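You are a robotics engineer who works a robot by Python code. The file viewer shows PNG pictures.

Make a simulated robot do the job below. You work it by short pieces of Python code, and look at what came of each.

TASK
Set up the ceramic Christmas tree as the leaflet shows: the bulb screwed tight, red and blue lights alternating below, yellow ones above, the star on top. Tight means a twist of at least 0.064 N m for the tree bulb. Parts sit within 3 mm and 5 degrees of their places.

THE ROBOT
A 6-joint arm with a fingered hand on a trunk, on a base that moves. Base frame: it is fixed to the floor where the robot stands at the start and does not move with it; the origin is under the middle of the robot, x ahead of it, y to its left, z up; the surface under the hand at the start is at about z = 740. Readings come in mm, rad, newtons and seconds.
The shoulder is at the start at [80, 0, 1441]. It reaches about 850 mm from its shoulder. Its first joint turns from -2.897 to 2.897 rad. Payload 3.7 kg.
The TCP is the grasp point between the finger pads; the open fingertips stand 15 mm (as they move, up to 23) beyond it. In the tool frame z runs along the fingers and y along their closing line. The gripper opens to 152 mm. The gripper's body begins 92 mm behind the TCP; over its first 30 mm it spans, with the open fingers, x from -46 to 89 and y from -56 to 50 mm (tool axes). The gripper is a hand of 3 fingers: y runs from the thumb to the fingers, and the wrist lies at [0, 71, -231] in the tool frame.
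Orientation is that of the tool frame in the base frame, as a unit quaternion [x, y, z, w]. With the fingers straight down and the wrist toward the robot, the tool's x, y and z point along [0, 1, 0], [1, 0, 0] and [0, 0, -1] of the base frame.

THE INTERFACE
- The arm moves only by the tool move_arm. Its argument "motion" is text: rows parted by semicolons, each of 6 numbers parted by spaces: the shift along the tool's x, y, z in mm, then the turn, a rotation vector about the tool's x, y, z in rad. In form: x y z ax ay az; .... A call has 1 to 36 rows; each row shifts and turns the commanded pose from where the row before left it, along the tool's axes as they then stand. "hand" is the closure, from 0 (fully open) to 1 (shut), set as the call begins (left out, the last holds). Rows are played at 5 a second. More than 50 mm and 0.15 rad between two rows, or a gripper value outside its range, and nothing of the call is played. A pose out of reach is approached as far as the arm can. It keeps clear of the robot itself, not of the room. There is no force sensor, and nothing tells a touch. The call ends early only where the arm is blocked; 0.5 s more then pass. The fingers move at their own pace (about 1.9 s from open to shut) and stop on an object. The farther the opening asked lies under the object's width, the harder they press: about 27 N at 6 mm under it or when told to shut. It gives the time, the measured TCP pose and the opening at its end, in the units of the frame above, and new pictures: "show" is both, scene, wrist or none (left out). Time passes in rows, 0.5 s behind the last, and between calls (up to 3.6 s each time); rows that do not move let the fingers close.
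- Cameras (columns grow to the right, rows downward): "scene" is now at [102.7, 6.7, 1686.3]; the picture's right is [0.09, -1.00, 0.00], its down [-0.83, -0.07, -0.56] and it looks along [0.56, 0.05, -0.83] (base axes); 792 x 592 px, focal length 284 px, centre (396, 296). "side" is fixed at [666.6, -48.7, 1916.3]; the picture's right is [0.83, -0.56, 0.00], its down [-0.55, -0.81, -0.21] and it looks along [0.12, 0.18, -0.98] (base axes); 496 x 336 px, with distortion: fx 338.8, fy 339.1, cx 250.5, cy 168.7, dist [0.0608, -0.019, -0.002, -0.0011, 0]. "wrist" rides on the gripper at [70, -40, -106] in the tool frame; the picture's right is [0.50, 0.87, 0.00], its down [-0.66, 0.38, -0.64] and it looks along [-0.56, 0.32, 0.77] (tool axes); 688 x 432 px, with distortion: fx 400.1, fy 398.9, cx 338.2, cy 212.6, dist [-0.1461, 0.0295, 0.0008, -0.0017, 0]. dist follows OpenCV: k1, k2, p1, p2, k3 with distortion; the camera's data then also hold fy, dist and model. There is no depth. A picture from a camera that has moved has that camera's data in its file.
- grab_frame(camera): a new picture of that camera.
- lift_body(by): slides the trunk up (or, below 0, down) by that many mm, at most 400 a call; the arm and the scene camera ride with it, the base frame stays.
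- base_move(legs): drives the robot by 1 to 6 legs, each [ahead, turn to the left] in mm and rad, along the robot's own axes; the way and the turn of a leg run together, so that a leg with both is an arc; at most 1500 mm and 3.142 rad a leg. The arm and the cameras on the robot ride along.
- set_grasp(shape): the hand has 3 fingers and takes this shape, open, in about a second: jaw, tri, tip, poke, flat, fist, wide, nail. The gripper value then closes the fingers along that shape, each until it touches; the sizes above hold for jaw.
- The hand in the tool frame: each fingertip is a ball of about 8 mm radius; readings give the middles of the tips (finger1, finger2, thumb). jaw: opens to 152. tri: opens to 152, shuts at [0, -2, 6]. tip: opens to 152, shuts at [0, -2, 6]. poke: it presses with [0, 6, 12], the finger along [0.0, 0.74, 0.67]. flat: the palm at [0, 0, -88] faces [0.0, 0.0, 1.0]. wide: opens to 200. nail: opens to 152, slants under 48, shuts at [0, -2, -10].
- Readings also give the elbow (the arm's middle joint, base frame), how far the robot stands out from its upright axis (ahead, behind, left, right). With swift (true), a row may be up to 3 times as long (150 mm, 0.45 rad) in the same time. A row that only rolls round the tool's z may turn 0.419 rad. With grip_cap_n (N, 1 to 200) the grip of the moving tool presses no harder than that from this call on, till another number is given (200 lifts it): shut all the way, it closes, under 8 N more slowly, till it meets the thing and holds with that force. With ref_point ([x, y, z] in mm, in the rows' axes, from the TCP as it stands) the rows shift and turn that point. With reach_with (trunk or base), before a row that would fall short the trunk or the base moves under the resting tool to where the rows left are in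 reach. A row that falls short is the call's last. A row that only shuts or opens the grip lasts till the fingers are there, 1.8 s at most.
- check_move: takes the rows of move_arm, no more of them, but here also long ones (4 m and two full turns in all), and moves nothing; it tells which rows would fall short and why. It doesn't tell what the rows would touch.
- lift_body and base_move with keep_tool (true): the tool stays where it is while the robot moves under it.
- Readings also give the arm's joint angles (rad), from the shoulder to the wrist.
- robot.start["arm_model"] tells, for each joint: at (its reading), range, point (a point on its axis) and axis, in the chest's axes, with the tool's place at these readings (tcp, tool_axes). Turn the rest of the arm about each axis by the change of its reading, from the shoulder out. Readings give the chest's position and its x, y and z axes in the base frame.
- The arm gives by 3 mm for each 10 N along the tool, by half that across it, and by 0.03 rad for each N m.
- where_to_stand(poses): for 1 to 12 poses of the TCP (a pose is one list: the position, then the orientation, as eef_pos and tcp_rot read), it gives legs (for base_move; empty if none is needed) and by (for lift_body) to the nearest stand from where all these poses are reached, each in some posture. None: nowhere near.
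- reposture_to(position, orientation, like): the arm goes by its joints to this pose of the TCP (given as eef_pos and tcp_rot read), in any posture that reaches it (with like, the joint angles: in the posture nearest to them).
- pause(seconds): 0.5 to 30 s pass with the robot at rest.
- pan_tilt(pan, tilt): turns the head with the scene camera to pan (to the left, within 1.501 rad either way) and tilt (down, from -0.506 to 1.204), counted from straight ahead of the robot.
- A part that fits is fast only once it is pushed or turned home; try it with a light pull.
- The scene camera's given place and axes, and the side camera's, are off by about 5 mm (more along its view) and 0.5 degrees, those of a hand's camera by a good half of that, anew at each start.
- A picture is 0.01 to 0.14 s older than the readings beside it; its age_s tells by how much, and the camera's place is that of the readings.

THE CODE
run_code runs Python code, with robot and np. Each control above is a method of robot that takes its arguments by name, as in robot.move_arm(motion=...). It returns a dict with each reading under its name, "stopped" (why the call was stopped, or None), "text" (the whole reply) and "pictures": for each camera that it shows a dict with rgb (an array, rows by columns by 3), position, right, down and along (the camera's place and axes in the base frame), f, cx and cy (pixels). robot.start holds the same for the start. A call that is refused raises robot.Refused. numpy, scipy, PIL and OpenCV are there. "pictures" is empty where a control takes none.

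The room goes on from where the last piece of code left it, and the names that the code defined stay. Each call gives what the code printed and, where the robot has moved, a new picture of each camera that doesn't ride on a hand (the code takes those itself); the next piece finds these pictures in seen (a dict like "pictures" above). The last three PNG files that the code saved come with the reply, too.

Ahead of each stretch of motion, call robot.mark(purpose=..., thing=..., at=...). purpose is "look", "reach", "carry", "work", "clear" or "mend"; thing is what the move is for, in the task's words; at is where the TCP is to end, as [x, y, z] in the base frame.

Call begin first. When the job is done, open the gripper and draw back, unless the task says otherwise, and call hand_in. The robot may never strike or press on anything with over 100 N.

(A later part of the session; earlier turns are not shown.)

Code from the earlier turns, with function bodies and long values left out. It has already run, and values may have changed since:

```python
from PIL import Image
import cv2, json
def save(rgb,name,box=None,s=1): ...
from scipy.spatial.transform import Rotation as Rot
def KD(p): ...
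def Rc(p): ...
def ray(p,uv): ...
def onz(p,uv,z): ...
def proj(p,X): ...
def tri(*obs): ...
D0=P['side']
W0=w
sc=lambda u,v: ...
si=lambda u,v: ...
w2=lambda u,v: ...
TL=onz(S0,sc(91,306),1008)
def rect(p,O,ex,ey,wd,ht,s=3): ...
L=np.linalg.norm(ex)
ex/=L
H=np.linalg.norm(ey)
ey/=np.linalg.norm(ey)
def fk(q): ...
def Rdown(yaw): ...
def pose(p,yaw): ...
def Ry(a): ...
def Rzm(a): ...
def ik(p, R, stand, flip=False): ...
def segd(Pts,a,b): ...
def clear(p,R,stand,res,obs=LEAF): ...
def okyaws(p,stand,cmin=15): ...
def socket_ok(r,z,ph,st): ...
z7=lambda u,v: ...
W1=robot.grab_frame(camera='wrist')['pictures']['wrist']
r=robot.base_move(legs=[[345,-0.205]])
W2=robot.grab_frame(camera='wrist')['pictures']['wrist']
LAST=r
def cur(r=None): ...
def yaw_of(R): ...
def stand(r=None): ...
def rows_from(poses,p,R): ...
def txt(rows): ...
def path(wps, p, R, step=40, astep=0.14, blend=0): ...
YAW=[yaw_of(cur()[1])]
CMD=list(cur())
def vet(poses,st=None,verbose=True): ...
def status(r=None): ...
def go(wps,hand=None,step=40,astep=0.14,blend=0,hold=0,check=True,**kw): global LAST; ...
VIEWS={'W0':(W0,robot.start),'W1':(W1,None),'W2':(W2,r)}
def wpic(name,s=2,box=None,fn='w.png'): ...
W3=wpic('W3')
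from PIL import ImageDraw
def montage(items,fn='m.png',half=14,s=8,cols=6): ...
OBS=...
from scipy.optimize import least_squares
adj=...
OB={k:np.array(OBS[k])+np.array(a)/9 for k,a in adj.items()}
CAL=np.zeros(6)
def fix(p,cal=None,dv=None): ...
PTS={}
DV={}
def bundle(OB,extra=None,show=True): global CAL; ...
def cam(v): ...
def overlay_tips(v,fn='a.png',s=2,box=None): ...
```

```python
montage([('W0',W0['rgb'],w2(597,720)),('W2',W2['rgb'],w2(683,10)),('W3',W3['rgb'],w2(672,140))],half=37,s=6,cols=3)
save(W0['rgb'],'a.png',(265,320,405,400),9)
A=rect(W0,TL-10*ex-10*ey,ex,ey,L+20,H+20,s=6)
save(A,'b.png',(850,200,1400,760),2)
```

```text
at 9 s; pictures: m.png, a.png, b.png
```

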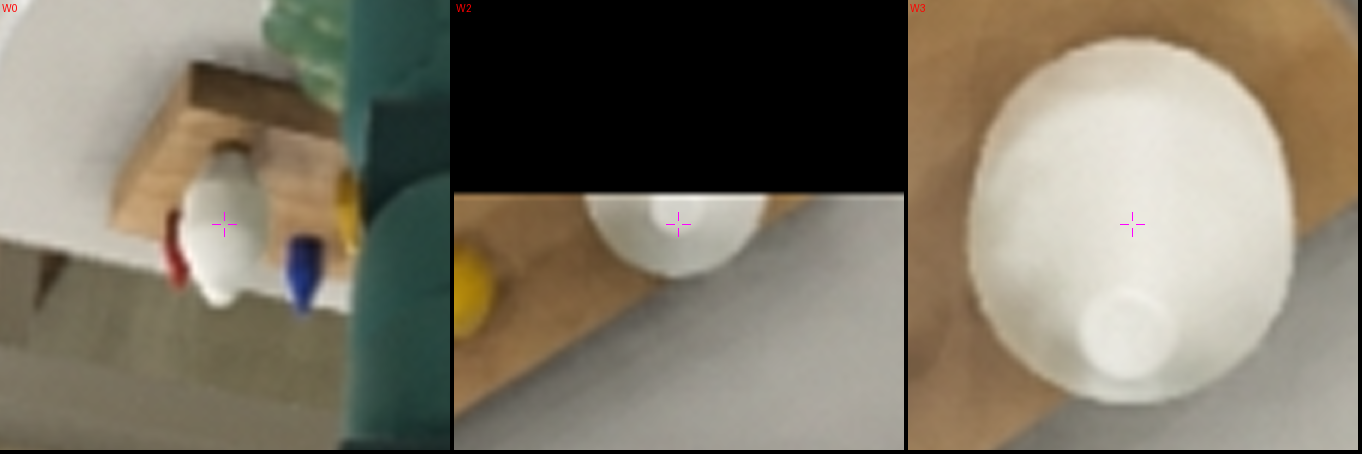

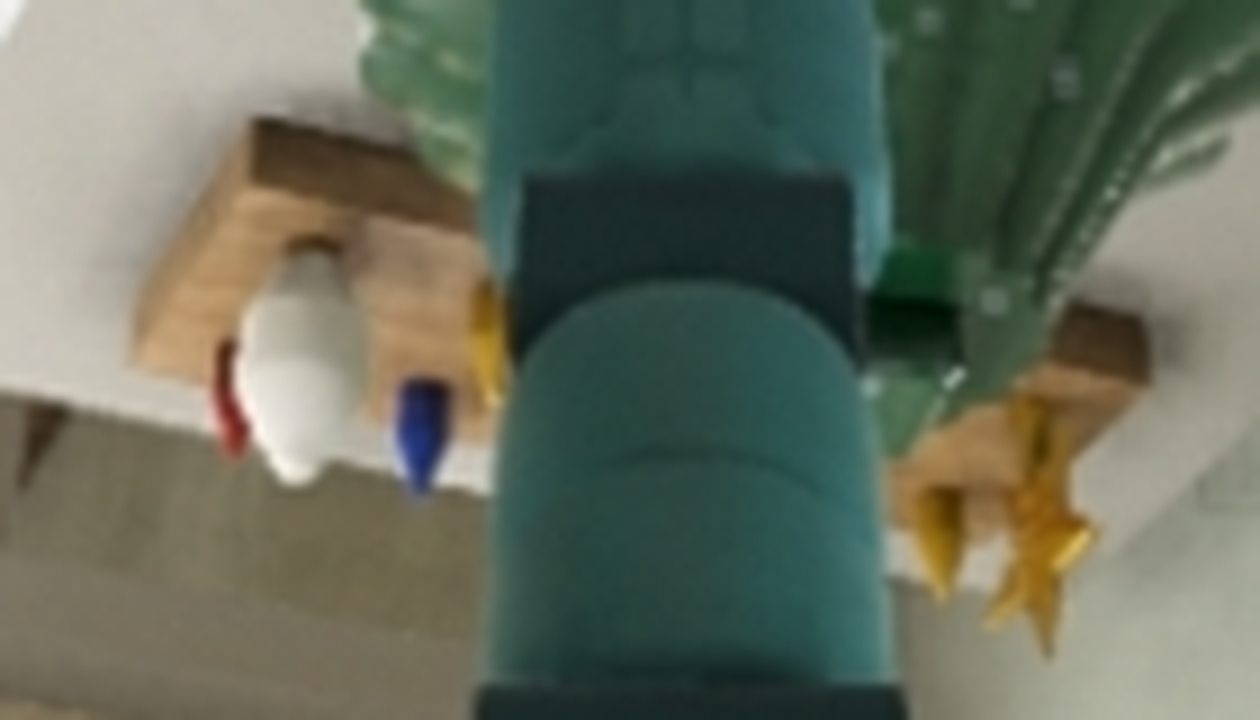

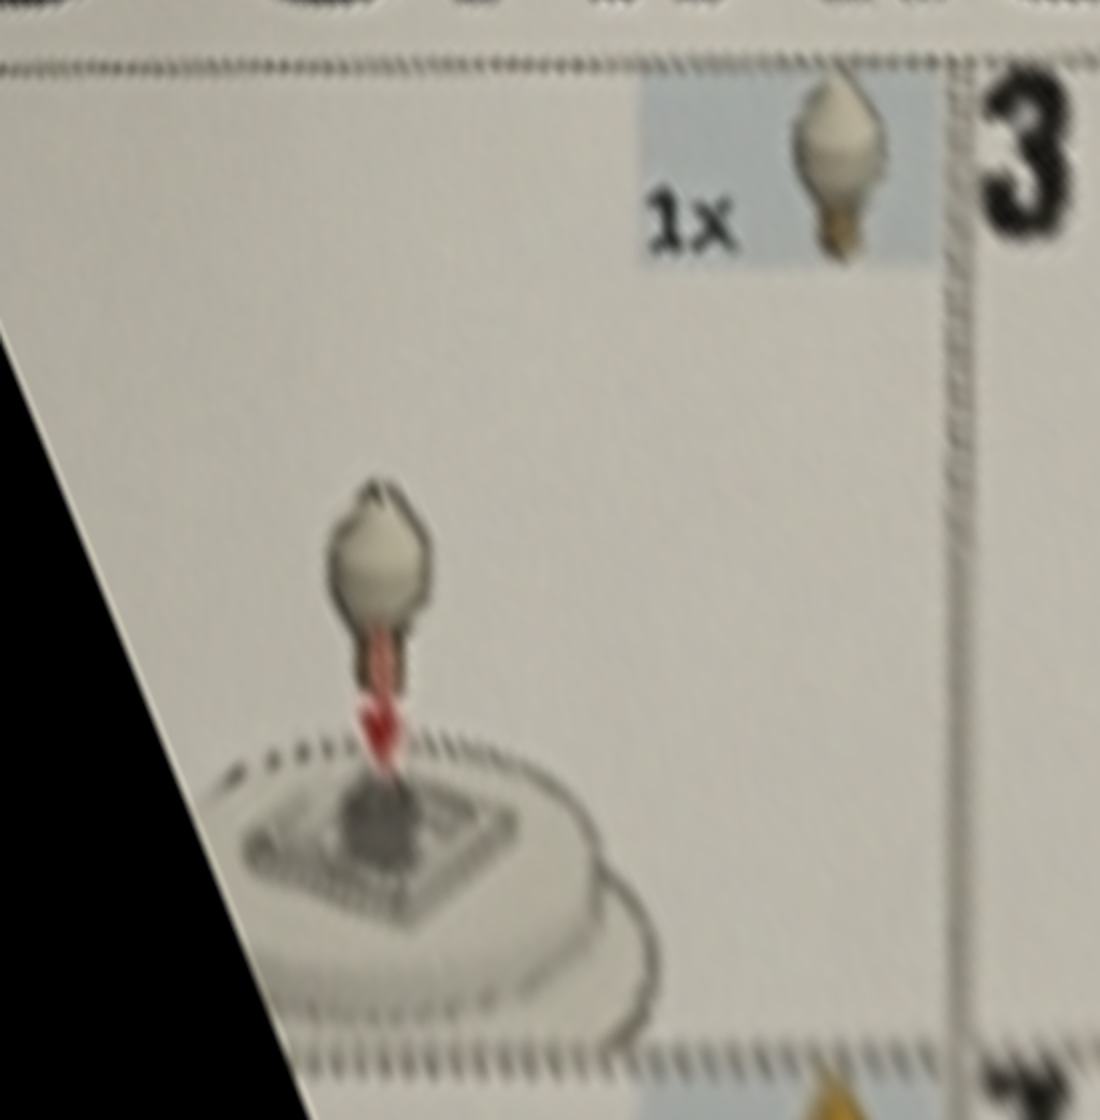

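```python
mo=lambda c,u,v,i,s=6,wd=450:(c[0]+(u-i*(wd+4)-(wd/2-.5))/s,c[1]+(v-(wd/2-.5))/s)
OB[('bt','W0')]=np.array(mo(w2(597,720),218,301,0));OB[('bt','W2')]=np.array(mo(w2(683,10),680,213,1));OB[('bt','W3')]=np.array(mo(w2(672,140),1126,334,2))
a9=lambda u,v:np.array((265+(u+.5)/9-.5,320+(v+.5)/9-.5))
OB[('st','W0')]=a9(1048,660)
OB[('rk','W0')]=a9(246,181);OB[('rk','W3')]=np.array(w2(769,113))
OB[('b1','W0')]=a9(418,494);OB[('b1','W3')]=np.array(w2(432,99))
OB[('y4','W0')]=a9(943,603);OB[('y4','W2')]=np.array(w2(348,104))
bundle(OB,show=['bt','st','rk','b1','y4','y1'])
def profile(v,axis,z0,z1,hw,s=10,c=None):
    c=c or cam(v);o=np.r_[axis[:2],0]-np.r_[c['position'][:2],0];o/=np.linalg.norm(o);rt=np.array([o[1],-o[0],0])
    A=rect(c,np.r_[axis[:2],z1]-rt*hw,rt,np.array([0,0,-1.]),2*hw,z1-z0,s)
    im=Image.fromarray(A);d=ImageDraw.Draw(im);g=5 if s>=8 else 10
    for z in range(int(np.ceil(z0/g)*g),int(z1),g):
        y=(z1-z)*s;d.line([0,y,25,y],fill=(255,0,0));d.line([hw*s-4,y,hw*s+4,y],fill=(255,0,0));d.text((27,y-5),str(z),fill=(255,0,0))
    for x in range(-(int(hw)//g)*g,int(hw),g):
        d.line([(hw+x)*s,0,(hw+x)*s,12],fill=(255,0,0));d.text(((hw+x)*s-6,13),str(x),fill=(255,0,0))
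    return im
def hcat(ims,fn):
    M=Image.new('RGB',(sum(i.width+4 for i in ims),max(i.height for i in ims)));x=0
    for i in ims: M.paste(i,(x,0));x+=i.width+4
    M.save(fn)
hcat([profile('W0',PTS['bt'],735,815,25),profile('W0',PTS['b1'],735,815,15),profile('W0',np.array([920,-221.]),735,815,30)],'a.png')
TREE=np.mean([PTS['c%d'%i] for i in range(4)],0)[:2];LT=(PTS['s1']+PTS['s3'])[:2]/2;print(TREE,LT)
hcat([profile('W1',PTS['ut'],720,880,80,s=4),profile('W2',PTS['ut'],720,880,80,s=4)],'b.png')
hcat([profile('W1',TREE,720,840,85,s=4),profile('W2',TREE,720,840,85,s=4)],'c.png')
```

```text
cal [-0.08 -1.4  -1.16  5.13 -0.97 -6.71] +- [1.36 2.06 2.22 1.99 2.32 2.68] rms px 0.937177684654057
b1 [ 788.63 -285.27  779.36] [1.58 1.46 3.5 ]
bt [ 735.51 -241.17  809.35] [1.18 1.34 3.22]
rk [ 709.93 -224.41  751.31] [1.13 1.33 3.35]
st [ 905.87 -197.53  811.03] [1.7  1.49 3.19]
y1 [ 781.9  -235.43  781.76] [1.53 1.55 4.14]
y4 [ 925.58 -268.08  779.77] [1.86 1.57 3.59]
  big st W2 [ 1.73 -2.45]
  big st W3 [-0.85  0.99]
  big st W0 [ 0.39 -7.82]
[702.72 313.18] [745.92 -38.64]
at 9 s; pictures: a.png, b.png, c.png
```

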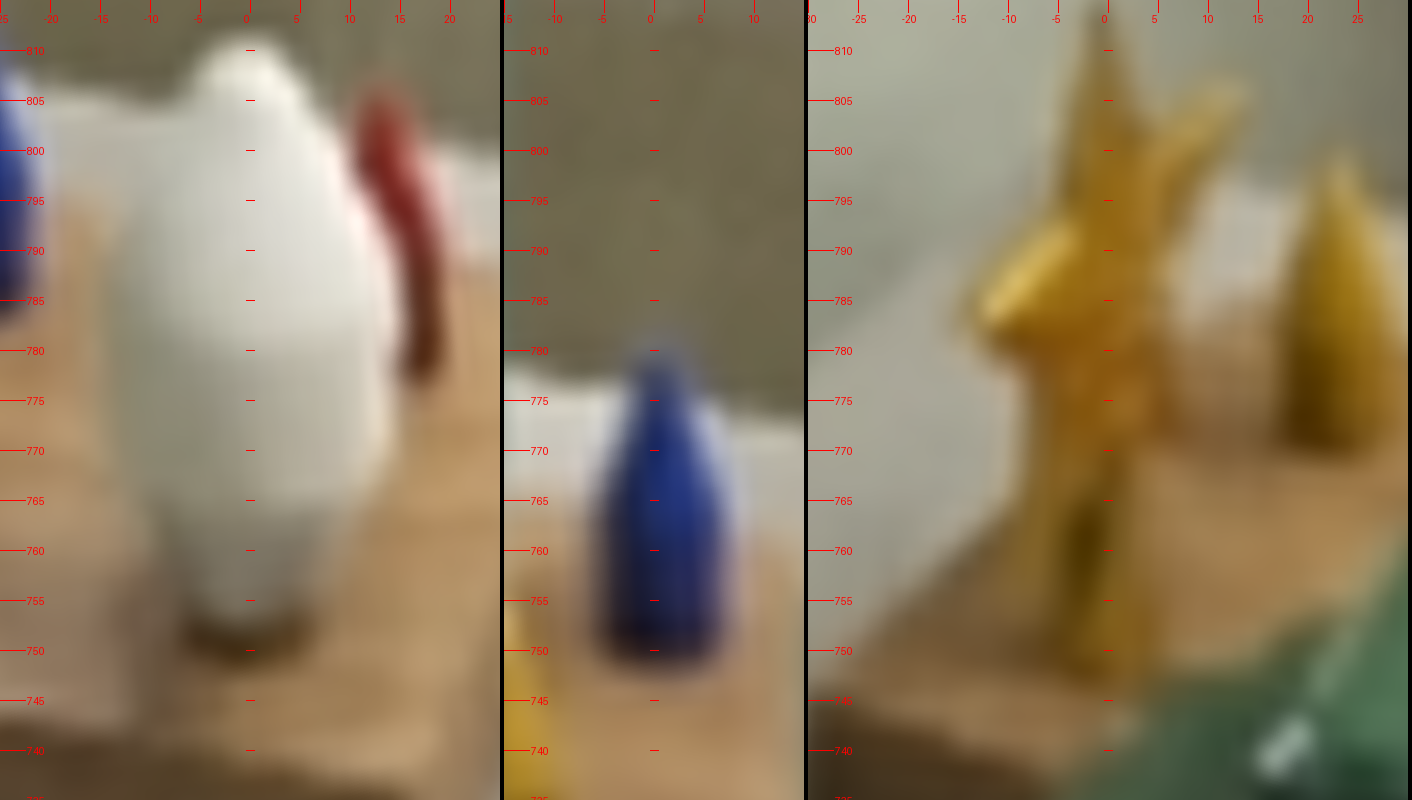

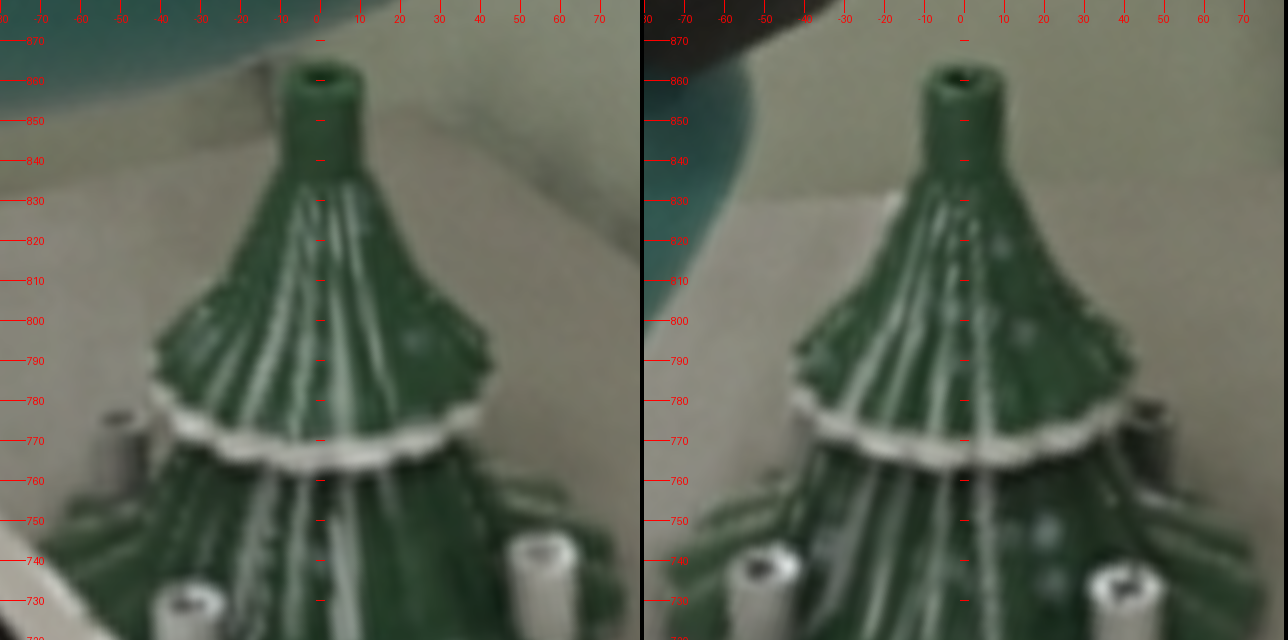

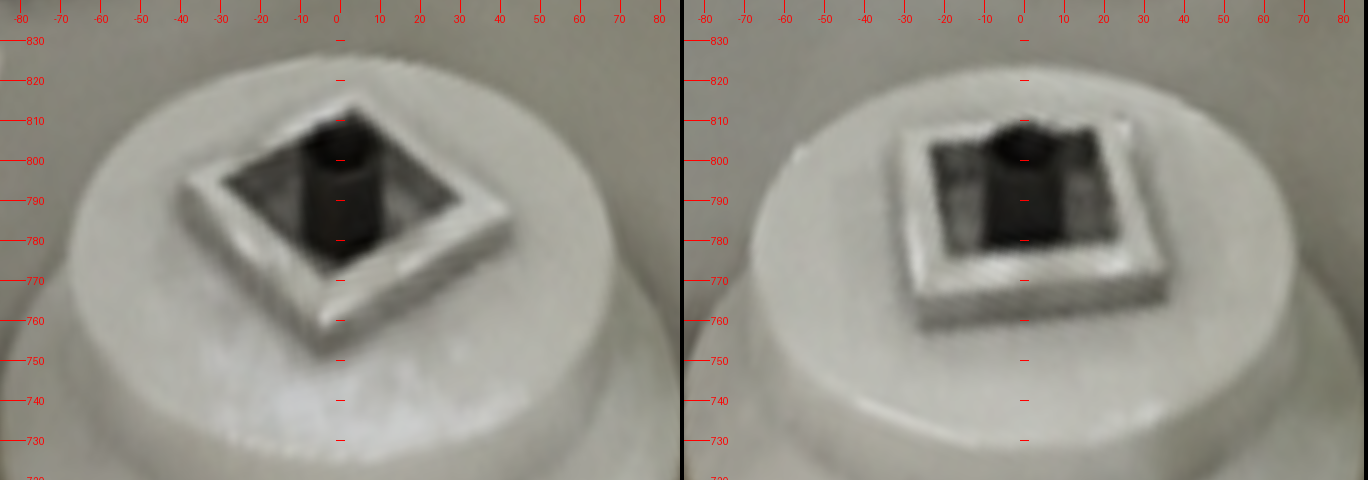

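```python
OB[('st','W0')]=a9(1090,535)
OB[('lt','W0')]=np.array(w2(503,692));OB[('lt','W1')]=np.array(w2(564,661))
print(tri((cam('W0'),OB[('lt','W0')]),(cam('W1'),OB[('lt','W1')])));del OB[('lt','W0')],OB[('lt','W1')]
bundle(OB,show=['bt','st','rk','b1','y4','y1','lb','s1','s2','s3','ut','u1','u2'])
TREE=np.mean([PTS['c%d'%i] for i in range(4)],0)[:2];LT=(PTS['s1']+PTS['s3'])[:2]/2;print(TREE,LT)
print(onz(cam('W1'),w2(564,661),1003),onz(cam('W0'),w2(503,692),1003),onz(cam('W1'),w2(803,296),740))
sx=stand()
for cz in (1335,1350,1365,1380,1400):
    st=(sx[0],sx[1],sx[2],cz);s=''
    for y in range(210,-116,-15):
        o=[]
        for z in (836,855):
            R=Rdown(np.radians(y));p=[*TREE,z];rr=ik(p,R,st)
            o.append(None if rr is None or rr[4]>603 or rr[3]<.03 else clear(p,R,st,rr))
        s+=' %d:%s'%(y,'x' if None in o else '%.0f'%min(o))
    print(cz,s)
```

```text
(array([530.87, 110.7 , 998.08]), array([0.81, 0.81]))
cal [-0.4  -1.23 -1.05  2.88 -0.25 -3.59] +- [1.33 2.01 2.18 1.78 2.26 2.42] rms px 0.1749832944699424
b1 [ 786.28 -284.84  783.47] [1.41 1.4  3.3 ]
bt [ 734.69 -241.34  812.34] [1.11 1.28 3.1 ]
lb [571.93 114.47 737.53] [0.93 1.66 3.41]
rk [ 709.33 -224.56  754.85] [1.07 1.27 3.2 ]
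s1 [712.41  62.83 765.34] [0.98 1.04 3.09]
s2 [643.71 -71.76 765.78] [0.88 1.07 2.98]
s3 [ 778.56 -140.32  766.45] [1.1  1.23 3.09]
st [ 913.27 -192.7   802.14] [1.46 1.38 3.  ]
u1 [763.21 536.08 764.21] [1.63 1.51 3.4 ]
u2 [677.89 548.1  764.07] [1.72 4.72 4.12]
ut [726.49 586.1  863.97] [1.93 4.8  3.72]
y1 [ 781.83 -234.37  780.75] [1.46 1.47 4.04]
y4 [ 923.01 -267.98  784.61] [1.67 1.49 3.34]
[702.97 311.84] [745.48 -38.75]
[ 528.78  104.88 1003.  ] [ 529.66  115.4  1003.  ] [383.94  93.43 740.  ]
1335  210:-32 195:-31 180:-27 165:-26 150:-22 135:-10 120:x 105:x 90:x 75:x 60:x 45:x 30:x 15:x 0:x -15:x -30:10 -45:-0 -60:-5 -75:-5 -90:-8 -105:-15
1350  210:-21 195:-20 180:-15 165:-13 150:-7 135:5 120:x 105:x 90:x 75:x 60:x 45:x 30:x 15:x 0:x -15:x -30:22 -45:10 -60:4 -75:2 -90:-2 -105:-8
1365  210:-10 195:-8 180:-3 165:0 150:7 135:20 120:35 105:x 90:x 75:x 60:x 45:x 30:x 15:x 0:x -15:50 -30:34 -45:22 -60:14 -75:12 -90:7 -105:0
1380  210:1 195:4 180:9 165:14 150:22 135:35 120:52 105:71 90:x 75:x 60:x 45:x 30:x 15:x 0:84 -15:65 -30:48 -45:35 -60:26 -75:23 -90:16 -105:10
1400  210:16 195:19 180:25 165:34 150:43 135:57 120:76 105:x 90:x 75:x 60:x 45:x 30:x 15:x 0:x -15:88 -30:69 -45:53 -60:43 -75:39 -90:30 -105:23
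at 9 s; pictures: none, as the robot has not moved
```

```python
def sync():
    CMD[0],CMD[1]=cur()
def hv(g): return 1-g/152
sync()
robot.mark(purpose='reach',thing='tree bulb',at=[734.7,-241.3,790])
go([([734.7,-241.3,840],131),([734.7,-241.3,790],134)],hand=hv(42),step=22,blend=15)
print(LAST['fingertips'],LAST['joint angles'])
W4=wpic('W4');overlay_tips('W4','w.png')
```

```text
vet: rows 6 joint margin 0.33 leaflet 150 reach 514
t 10.8 tcp [ 735.1 -240.1  791.1] yaw 133.5 meas-cmd [0.4 1.2 1.1] rot mrad [ 1.9  0.7 -8. ] gap 41.8 chest z 1440.4 stopped None
[[25.0, 15.0, 6.4], [-24.9, 14.5, 6.0], [0.2, -28.9, 6.9]] [0.278, 0.03, 0.0, 1.377, -0.302, -0.761, -2.665]
at 11 s; pictures: scene, side, w.png
```

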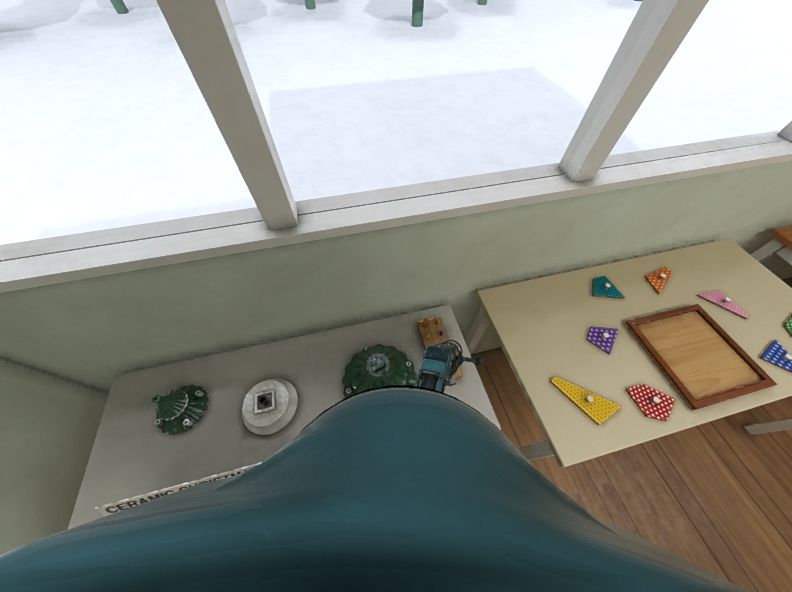

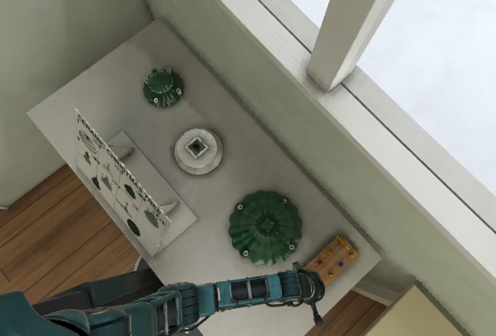

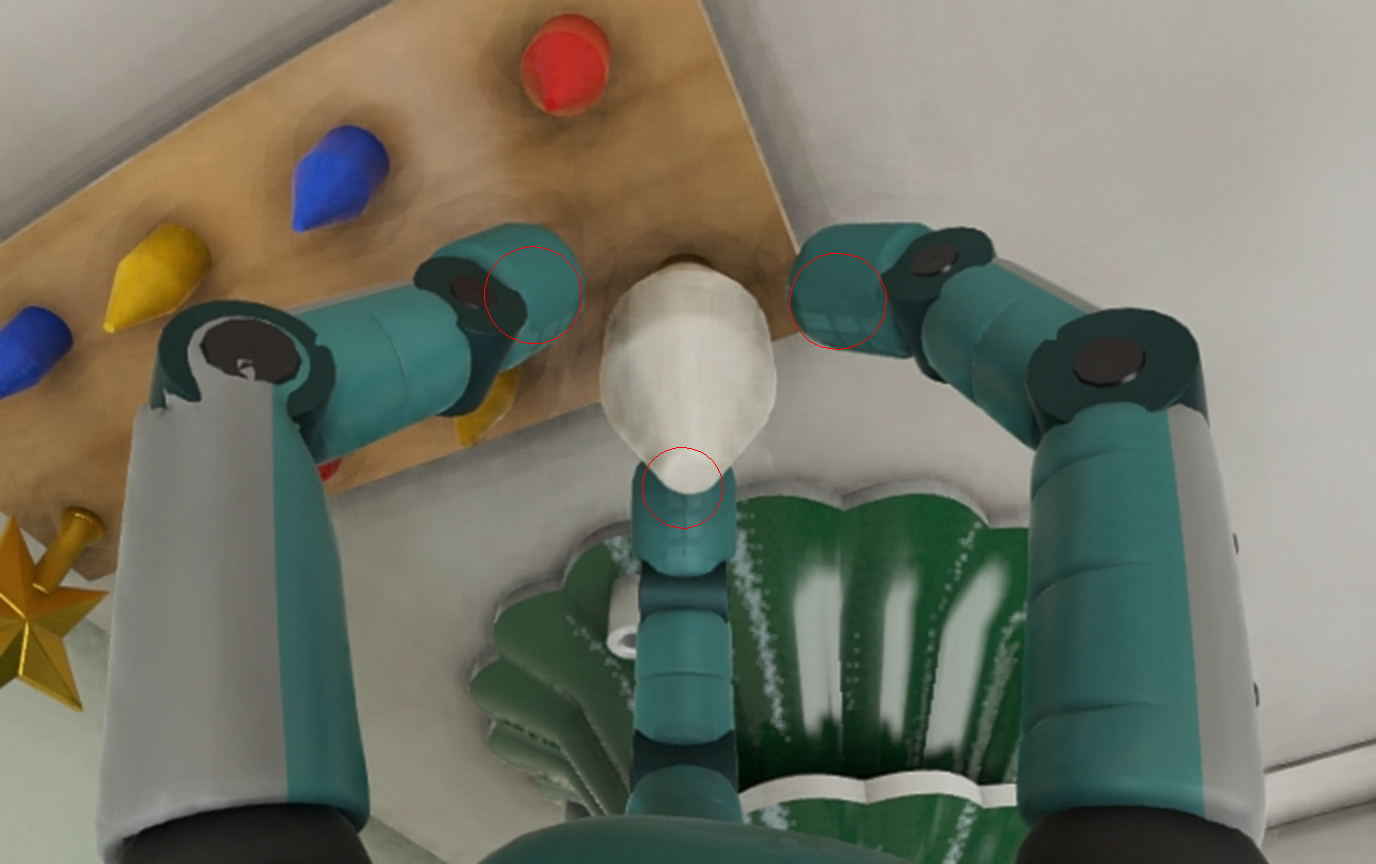

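```python
OB[('bt','W4')]=np.array(w2(690,471));OB[('b1','W4')]=np.array(w2(299,227));OB[('st','W4')]=np.array(w2(81,711))
OB[('y2','W4')]=np.array(w2(109,328));OB[('y2','W3')]=np.array(w2(326,194))
OB[('y1','W4')]=np.array(w2(465,442))
Rnom=np.array([[.5,.866,0],[-.66,.38,-.64],[-.56,.32,.77]]).T
_p,_R=cur(robot.start);CT_R=Rdown(0).T@Rc(W0);CT_p=np.array([70,-40,-106.])
def toolcam(cal=None):
    p=dict(W0);p.update(position=CT_p,right=CT_R[:,0],down=CT_R[:,1],along=CT_R[:,2]);return fix(p,cal)
print(CT_R.T,[ (cur(VIEWS[v][1])[1].T@(VIEWS[v][0]['position']-cur(VIEWS[v][1])[0])) for v in VIEWS])
def extra(cal,X):
    c=toolcam(cal);n=np.array([.5,.866,0]);o=[]
    for uv,d in ((w2(685,530),160),(w2(683.5,690),150),(w2(683,800),140),(w2(685,645),210)):
        a,b=ray(c,uv);o.append((a+b*d)@n/0.4)
    return np.array(o)
bundle(OB,extra,show=['bt','st','b1','y1','y2'])
def grip(h,cap=None,n=1,**kw):
    global LAST
    if cap: kw['grip_cap_n']=cap
    LAST=robot.move_arm(motion='; '.join(['0 0 0 0 0 0']*n),hand=float(h),**kw);status();print(LAST['fingertips'])
robot.mark(purpose='reach',thing='tree bulb',at=[735,-240,791])
grip(1,cap=8)
W5=wpic('W5',box=(244,80,444,300),s=4,fn='a.png')
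robot.mark(purpose='carry',thing='tree bulb',at=[735,-240,835])
go([([734.7,-241.3,835],134)],step=12)
print(LAST['fingertips'])
W6=wpic('W6',box=(244,80,444,300),s=4,fn='b.png')
```

```text
[[ 0.5   0.87  0.  ]
 [-0.66  0.38 -0.64]
 [-0.56  0.32  0.76]] [array([  69.9,  -40.3, -106.4]), array([  69.42,  -40.9 , -104.73]), array([  69.89,  -39.56, -107.95]), array([  71.05,  -41.41, -107.72]), array([  69.59,  -41.47, -107.73])]
cal [-1.98 -1.51 -1.32  2.39  1.32 -3.45] +- [0.38 2.02 2.2  1.6  1.6  2.15] rms px 0.2151134461478057
b1 [ 787.19 -285.46  784.52] [0.94 1.26 2.96]
bt [ 735.44 -241.79  811.94] [0.65 1.18 2.8 ]
st [ 913.76 -192.79  802.08] [0.97 1.3  2.8 ]
y1 [ 781.66 -235.59  783.72] [0.79 1.25 2.91]
y2 [ 832.32 -280.17  785.39] [1.29 1.3  2.99]
t 12.1 tcp [ 734.9 -240.3  791.3] yaw 133.5 meas-cmd [0.2 1.  1.3] rot mrad [ 0.  0. -8.] gap 24.9 chest z 1440.4 stopped None
[[19.6, 11.0, 6.1], [-18.2, 10.3, 6.5], [0.0, -18.9, 6.4]]
vet: rows 5 joint margin 0.26 leaflet 152 reach 509
t 13.4 tcp [ 736.  -241.1  836.1] yaw 133.5 meas-cmd [1.3 0.2 1.1] rot mrad [ 0.7 -1.9 -8. ] gap 25.8 chest z 1440.4 stopped None
[[19.6, 11.0, 6.1], [-18.2, 10.3, 6.5], [0.0, -18.9, 6.4]]
at 13 s; pictures: scene, side, a.png, b.png
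```

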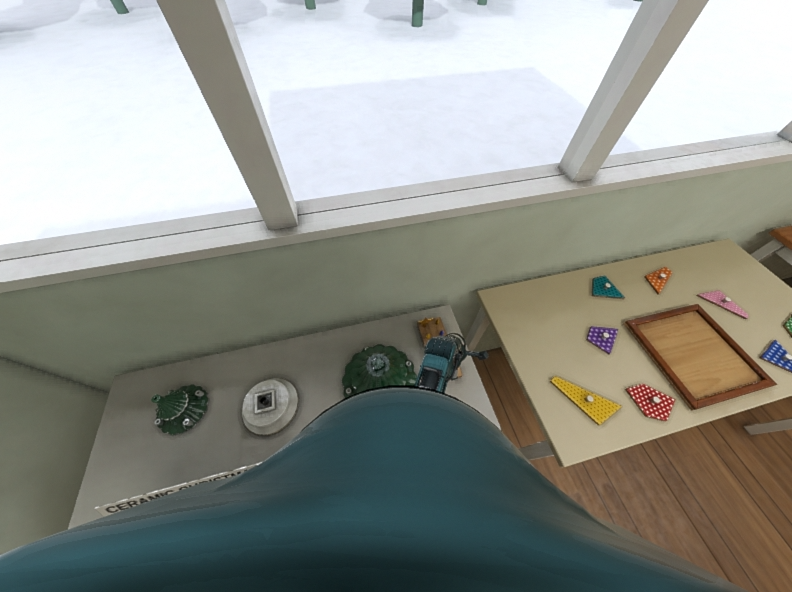

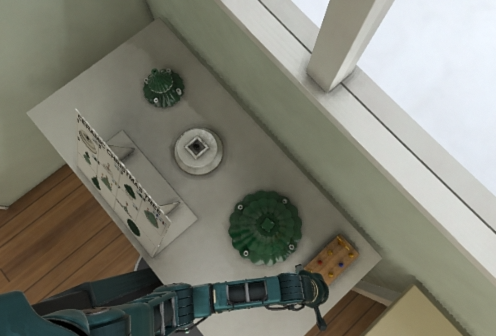

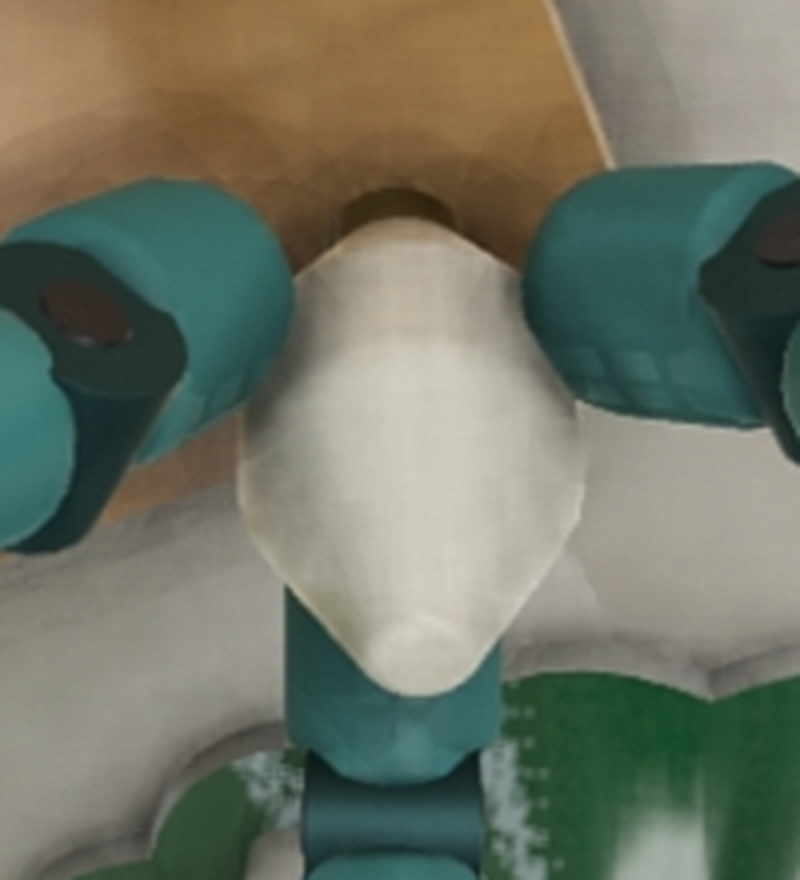

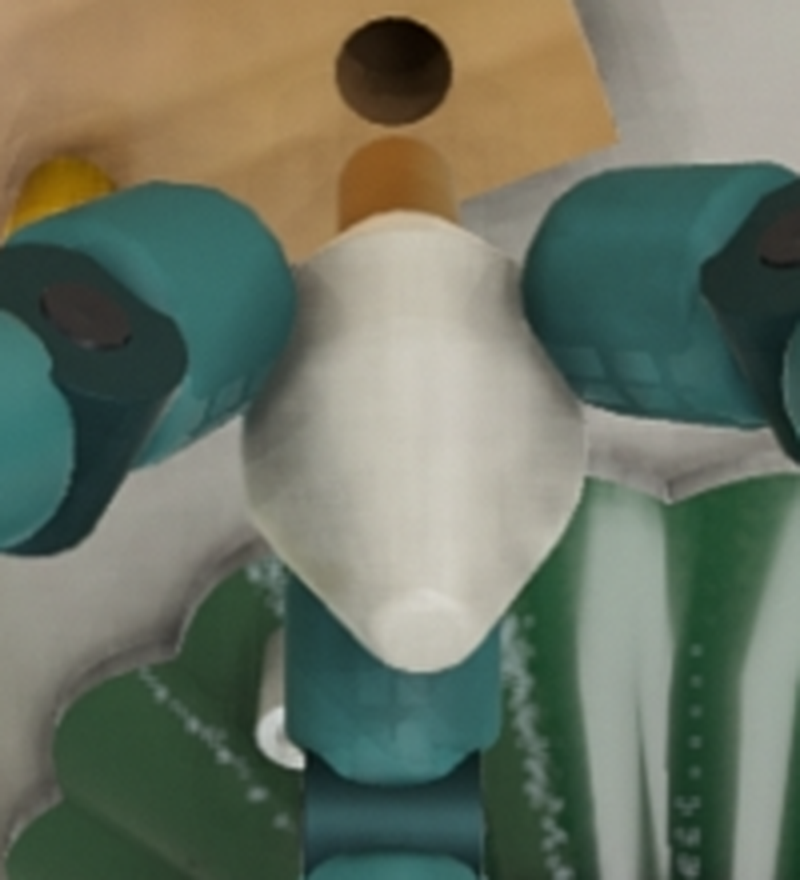

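```python
t_=np.arccos(0.7646);c30,s30=np.cos(np.pi/6),0.5
CT_R=np.array([[s30,c30,0],[-np.cos(t_)*c30,np.cos(t_)*s30,-np.sin(t_)],[-np.sin(t_)*c30,np.sin(t_)*s30,np.cos(t_)]]).T;CT_p=np.array([69.9,-40.35,-105.9])
def tcp_cam(p):
    R=Rc(p)@CT_R.T;return np.array(p['position'])-R@CT_p,R
for v in VIEWS:
    a,R=tcp_cam(VIEWS[v][0]);b,R2=cur(VIEWS[v][1]);print(v,a,b-a,'yaw %.2f'%yaw_of(R),R[:2,2]*1e3,Rot.from_matrix(R2@R.T).as_rotvec()*1e3)
hcat([Image.fromarray(cv2.resize(cv2.convertScaleAbs(VIEWS[v][0]['rgb'][105:260,298:400],alpha=1.6,beta=-90),None,fx=6,fy=6,interpolation=cv2.INTER_CUBIC)) for v in ('W4','W6')],'a.png')
```

```text
W0 [ 478.85  360.34 1090.5 ] [ 0.05  0.06 -0.5 ] yaw -0.02 [-0.7  -0.42] [ 0.42 -0.7   0.36]
W1 [ 424.52 -120.44 1110.33] [-0.72  0.14  1.27] yaw 137.55 [1.08 1.41] [ 1.22  0.06 -0.11]
W2 [ 737.7 -239.3 1111.4] [ 0.6 -0.2 -1.7] yaw 125.91 [-0.5   0.18] [ 4.24 -1.17 -0.28]
W3 [ 733.88 -237.92  899.46] [ 0.72  1.72 -1.56] yaw 120.09 [ 1.14 -2.59] [ 1.7  -3.25  1.27]
W4 [ 735.67 -240.58  792.93] [-0.57  0.48 -1.83] yaw 133.70 [-2.71  2.44] [-0.59 -1.97 -2.87]
W5 [ 735.51 -240.8   793.16] [-0.61  0.5  -1.86] yaw 133.68 [-1.69  1.31] [-1.31 -1.69 -2.47]
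W6 [ 736.77 -241.52  837.78] [-0.77  0.42 -1.68] yaw 133.62 [ 0.98 -0.5 ] [ 1.24 -0.87 -1.46]
at 13 s; pictures: a.png
```

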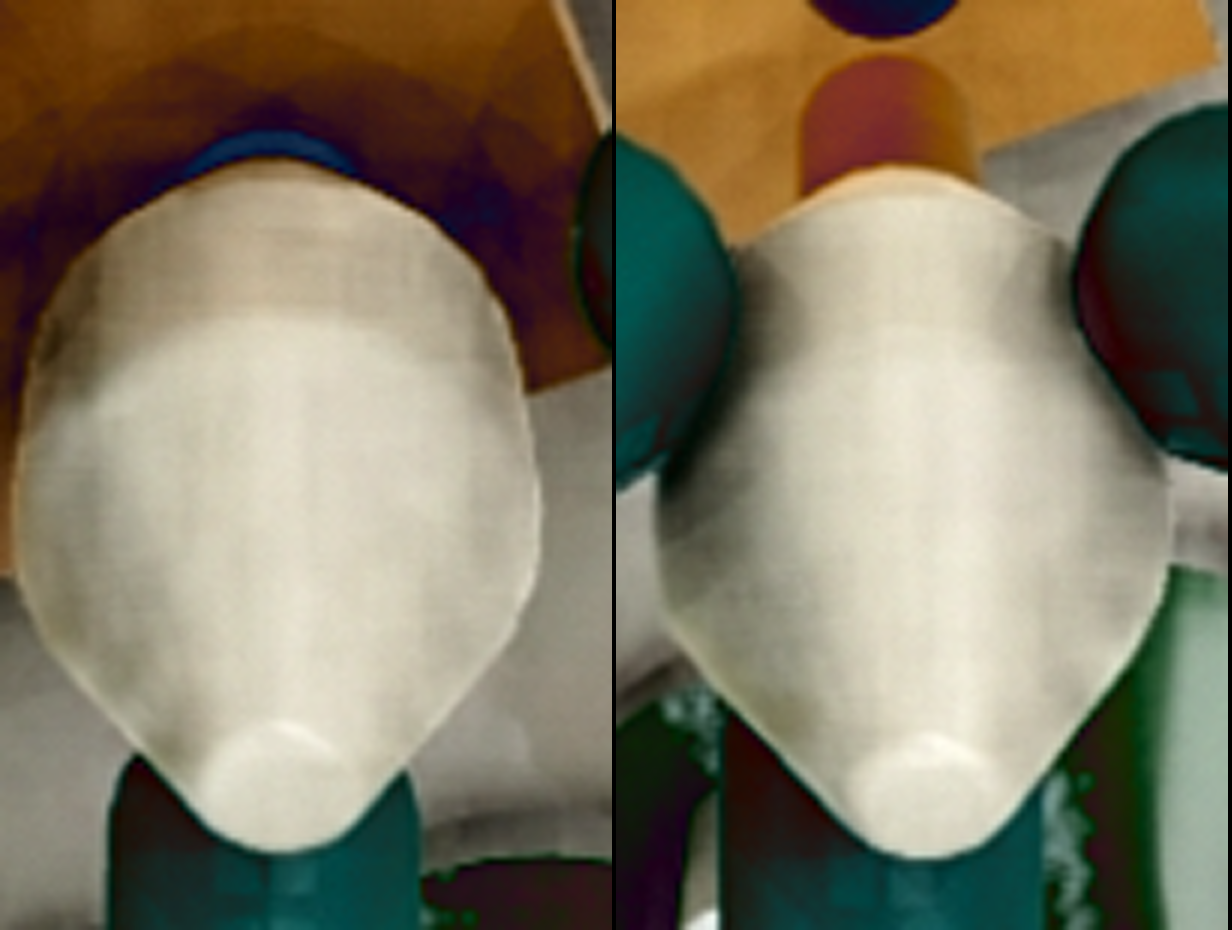

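```python
def now():
    p=robot.grab_frame(camera='wrist')['pictures']['wrist'];return tcp_cam(p)
def sync():
    CMD[0],CMD[1]=now()
def status(r=None):
    r=r or LAST;p,R=now()
    e=Rot.from_matrix(R@CMD[1].T).as_rotvec()
    print('t %.1f'%r['time'],'tcp',p,'yaw %.1f'%yaw_of(R),'meas-cmd',p-CMD[0],'rot mrad',(e*1e3).round(1),'gap',r['finger_gap'],'chest z',r['chest position'][2],'stopped',r['stopped'])
def lift(by):
    global LAST
    LAST=robot.lift_body(by=float(by));CMD[0]=CMD[0]+[0,0,by];status()
t4,R4=tcp_cam(W4);print('bulb tip in tool at W4',R4.T@(PTS['bt']-t4))
TREE=np.mean([PTS['c%d'%i] for i in range(4)],0)[:2];print(TREE)
sync()
robot.mark(purpose='carry',thing='tree bulb',at=[*TREE,890])
wps=[([735,-225,985],128),([722,100,985],180),([*TREE,985],208),([*TREE,930],209)]
go(wps,blend=70,step=45)
lift(-40)
W7=wpic('W7')
```

```text
bulb tip in tool at W4 [  1.01  -0.66 -19.01]
[702.9  311.77]
vet: rows 17 joint margin 0.26 leaflet 67 reach 483
t 17.3 tcp [697.51 311.64 928.93] yaw -150.6 meas-cmd [-5.39 -0.13 -1.07] rot mrad [-5.4  5.1  6.7] gap 25.8 chest z 1440.4 stopped None
t 18.4 tcp [697.3  311.34 889.69] yaw -150.7 meas-cmd [-5.6  -0.43 -0.31] rot mrad [-3.   5.9  4.6] gap 26.4 chest z 1402.8 stopped None
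at 18 s; pictures: scene, side, w.png
```

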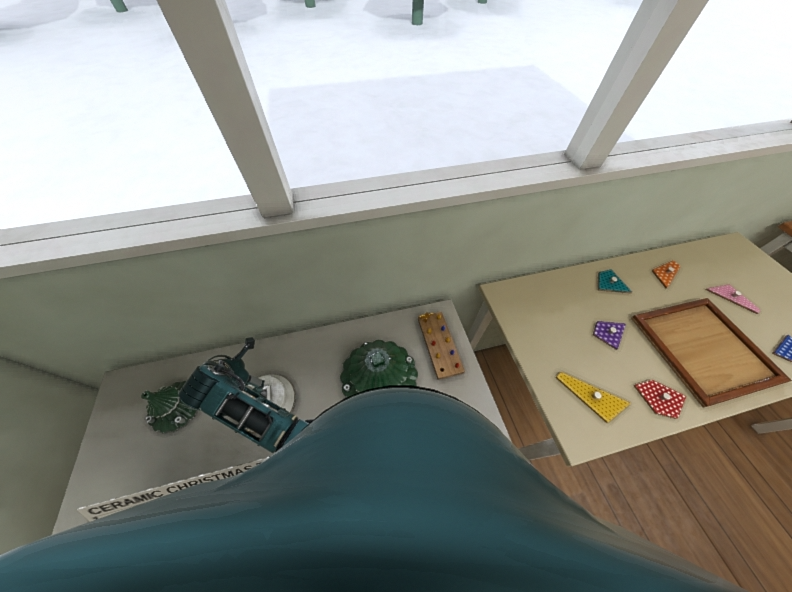

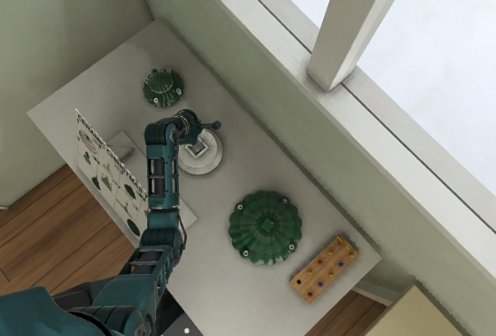

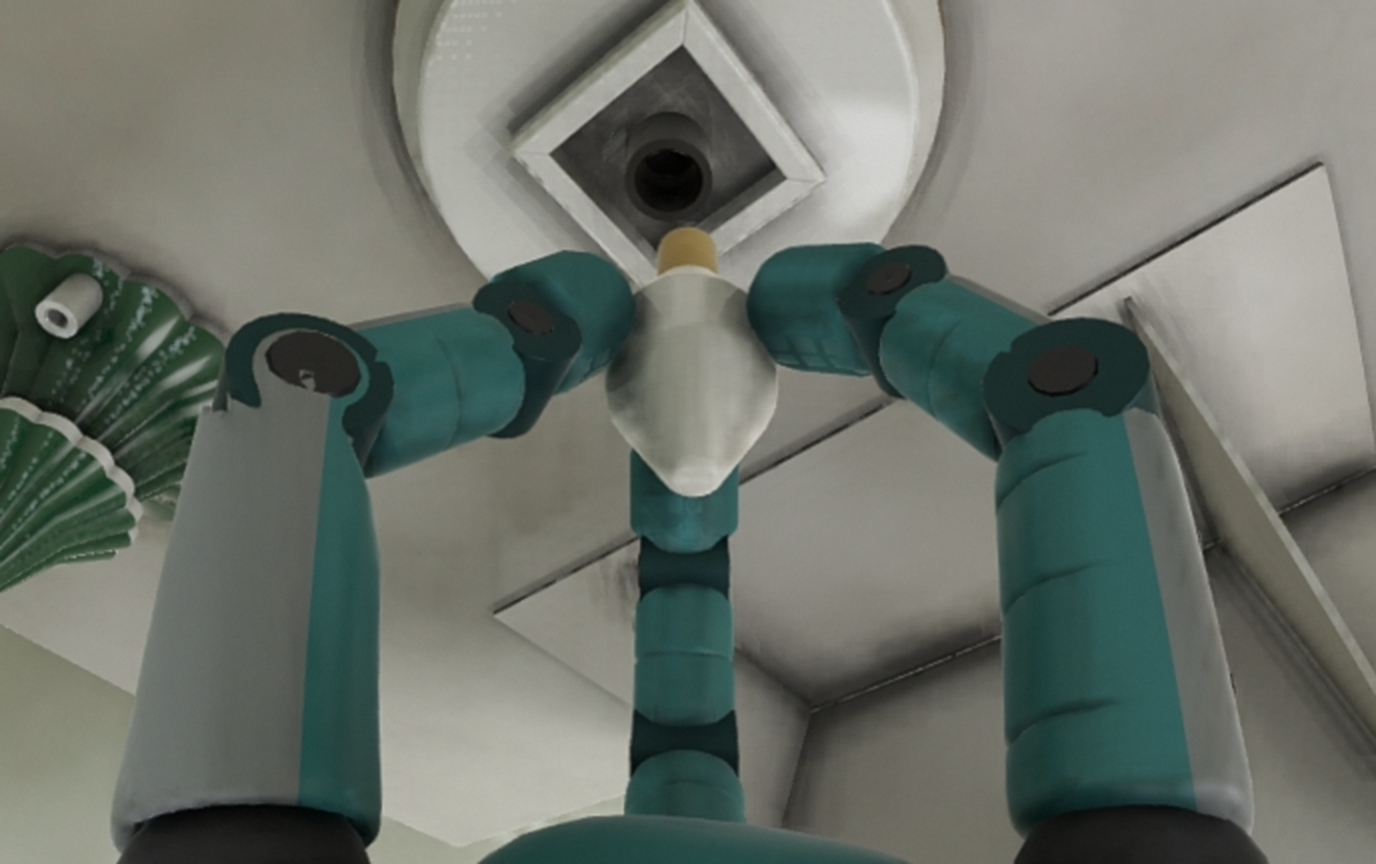

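```python
print(LAST['text'])
g=lambda rgb,gam=0.5:(255*(rgb/255.)**gam).astype(np.uint8)
montage([('W7',g(W7['rgb']),w2(668,176)),('W0',g(W0['rgb']),w2(970,300)),('W1',g(W1['rgb']),w2(466,617)),('W2',g(W2['rgb']),w2(966,622))],half=28,s=10,cols=2)
OB[('c0','W7')]=np.array(w2(782,181));OB[('c1','W7')]=np.array(w2(684,45));OB[('c2','W7')]=np.array(w2(549,154));OB[('s1','W7')]=np.array(w2(57,319));OB[('lb','W7')]=np.array(w2(494,611))
for k in OB:
    if k[1]=='W7': print(k,proj(fix(W7),PTS[k[0]]),OB[k])
print([ (n,proj(fix(W7),PTS[n])*2) for n in ('c0','c1','c2','c3')])
```

```text
time: 18.4
eef_pos: [697.8, 312.2, 888.8]
tcp_rot: [0.863, -0.505, -0.002, 0.003]
finger_gap: 26.4
shape: jaw
fingertips: [[18.7, 11.6, 5.4], [-17.9, 10.7, 4.9], [0.0, -18.9, 6.4]]
joint angles: [-1.201, 0.288, 0.0, 1.55, -0.319, -1.222, -2.644]
elbow: [495.5, 58.3, 1088.2]
trunk travel left (down, up): [-760.0, 80.0]
robot x, y, heading: [343.7, -32.6, -0.202]
stands out: [380.0, 268.0, 465.0, 304.0]
chest position: [345.4, -35.4, 1402.8]
chest axes: [[0.9789, -0.2042, 0.0001], [0.2042, 0.9789, 0.0], [-0.0001, 0.0, 1.0]]
head pan, tilt: [0.089, 0.979]
('c0', 'W7') [[327.89 132.04]] [390.75  90.25]
('c1', 'W7') [[275.46  72.5 ]] [341.75  22.25]
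('c2', 'W7') [[341.55  19.29]] [274.25  76.75]
('s1', 'W7') [[ 863.46 -272.82]] [ 28.25 159.25]
('lb', 'W7') [[660.73  79.06]] [246.75 305.25]
[('c0', array([[655.78, 264.07]])), ('c1', array([[550.92, 145.  ]])), ('c2', array([[683.1 ,  38.58]])), ('c3', array([[787.38, 172.44]]))]
at 18 s; pictures: m.png
```

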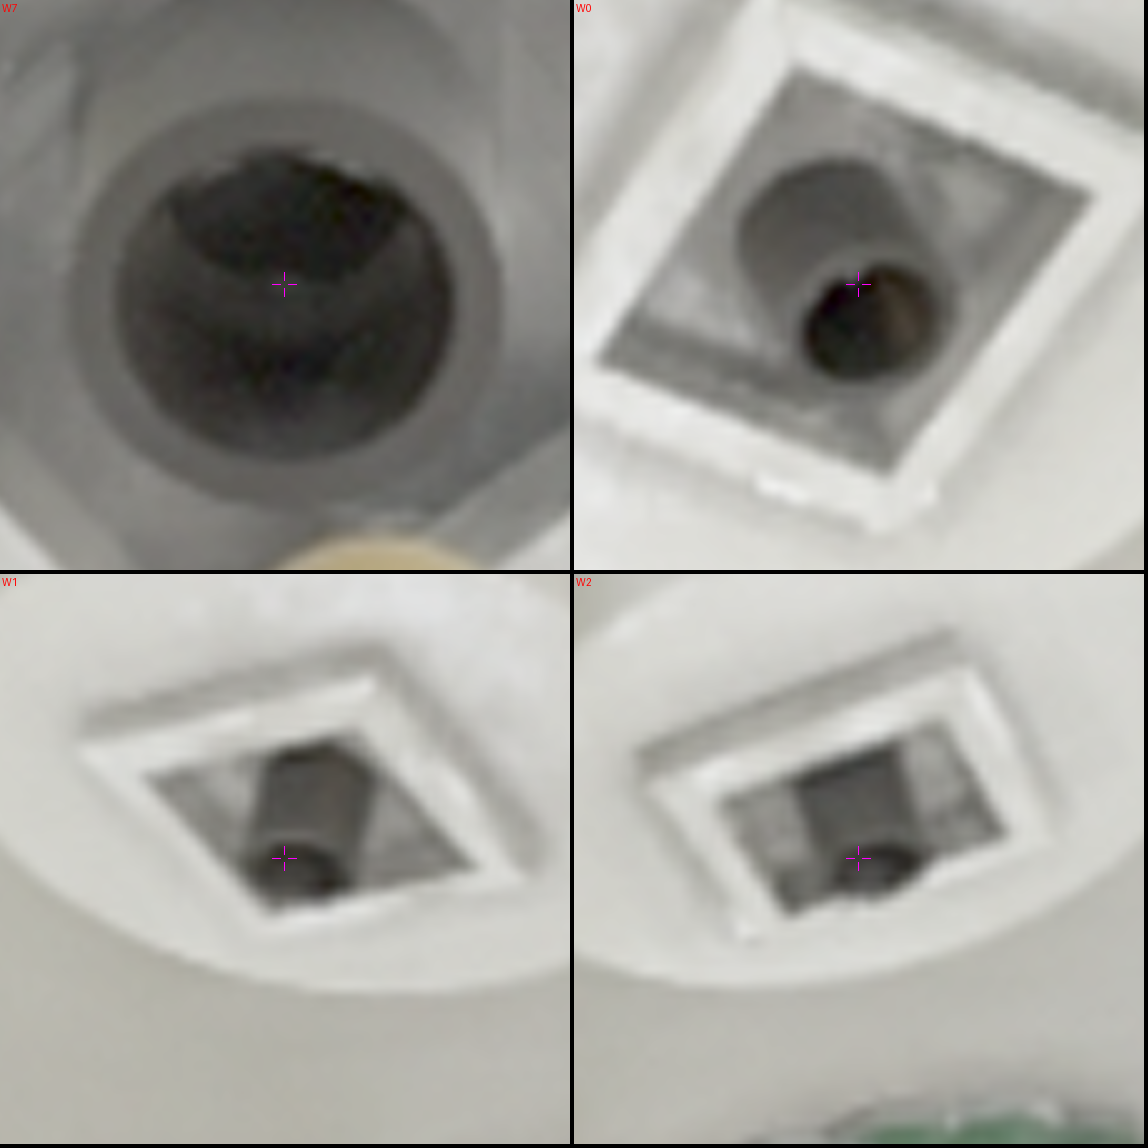

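```python
for k in [k for k in OB if k[1]=='W7']: del OB[k]
OB[('c3','W7')]=np.array(w2(784,179));OB[('c2','W7')]=np.array(w2(684,44));OB[('c1','W7')]=np.array(w2(549,153));OB[('u1','W7')]=np.array(w2(57,319))
for v,c,uv in (('W7',w2(668,176),(285,304)),('W0',w2(970,300),(298,322)),('W1',w2(466,617),(296,298)),('W2',w2(966,622),(302,295))):
    OB[('so',v)]=np.array(c)+(np.array(uv)-284.5)/10
bundle(OB,extra,show=['so','c0','c1','c2','c3','u1','bt'])
print(DV['W7'],np.mean([PTS['c%d'%i] for i in range(4)],0))
def circ(C,r,n=60,R=np.eye(3)): 
    a=np.linspace(0,2*np.pi,n);return np.array(C)+(R@np.array([r*np.cos(a),r*np.sin(a),0*a])).T
def draw(rgb,curves,box,s,fn='a.png',gam=1):
    im=Image.fromarray(g(rgb,gam)).crop(box).resize(((box[2]-box[0])*s,(box[3]-box[1])*s),Image.BICUBIC);d=ImageDraw.Draw(im)
    for uv,col in curves:
        q=(np.array(uv)-box[:2]+.5)*s-.5
        if len(q)==1: d.ellipse([q[0,0]-2,q[0,1]-2,q[0,0]+2,q[0,1]+2],outline=col)
        else: d.line([tuple(x) for x in q],fill=col)
    if fn: im.save(fn)
    return im
tc=toolcam()
def fitbulb(x):
    # x: belly centre xyz in the tool frame, tilt about x,y
    R=Rot.from_rotvec([x[3],x[4],0]).as_matrix();C=np.array(x[:3])
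    return [(proj(tc,circ(C+R@[0,0,h],r,R=R)),(255,0,0)) for r,h in ((3.5,-29.5),(14,-8.5),(14,8.5),(7,27),(6,44))]
t4,R4=tcp_cam(W4);tip4=R4.T@(PTS['bt']-t4);print(tip4)
a=draw(W4['rgb'],fitbulb([*(tip4+[0,0,29.5]),0,0]),(290,70,400,260),6,None)
b=draw(W7['rgb'],fitbulb([*(tip4+[0.3,1.1,29.5]),0,0])+[(proj(cam('W7'),circ(PTS['so'],r)),(0,255,0)) for r in (8,10)],(290,60,400,260),6,None,0.7)
hcat([a,b],'a.png')
```

```text
cal [-1.81 -2.01 -1.74  1.65  1.74 -3.08] +- [0.36 1.91 2.17 1.4  1.44 1.76] rms px 0.22029210020013262
bt [ 735.04 -241.98  811.84] [0.58 0.98 2.87]
c0 [677.44 331.62 794.85] [0.82 0.71 2.99]
c1 [721.13 336.54 795.92] [0.7  0.57 2.96]
c2 [727.09 293.06 796.49] [0.66 0.56 2.95]
c3 [684.14 287.67 796.54] [0.62 0.54 2.93]
so [702.79 311.96 806.52] [0.65 0.54 2.93]
u1 [762.62 536.64 765.05] [1.11 0.96 3.02]
[ 0.13 -0.06 -0.17 -0.41 -0.25  0.26] [702.45 312.22 795.95]
[  1.43  -0.52 -18.91]
at 18 s; pictures: a.png
```

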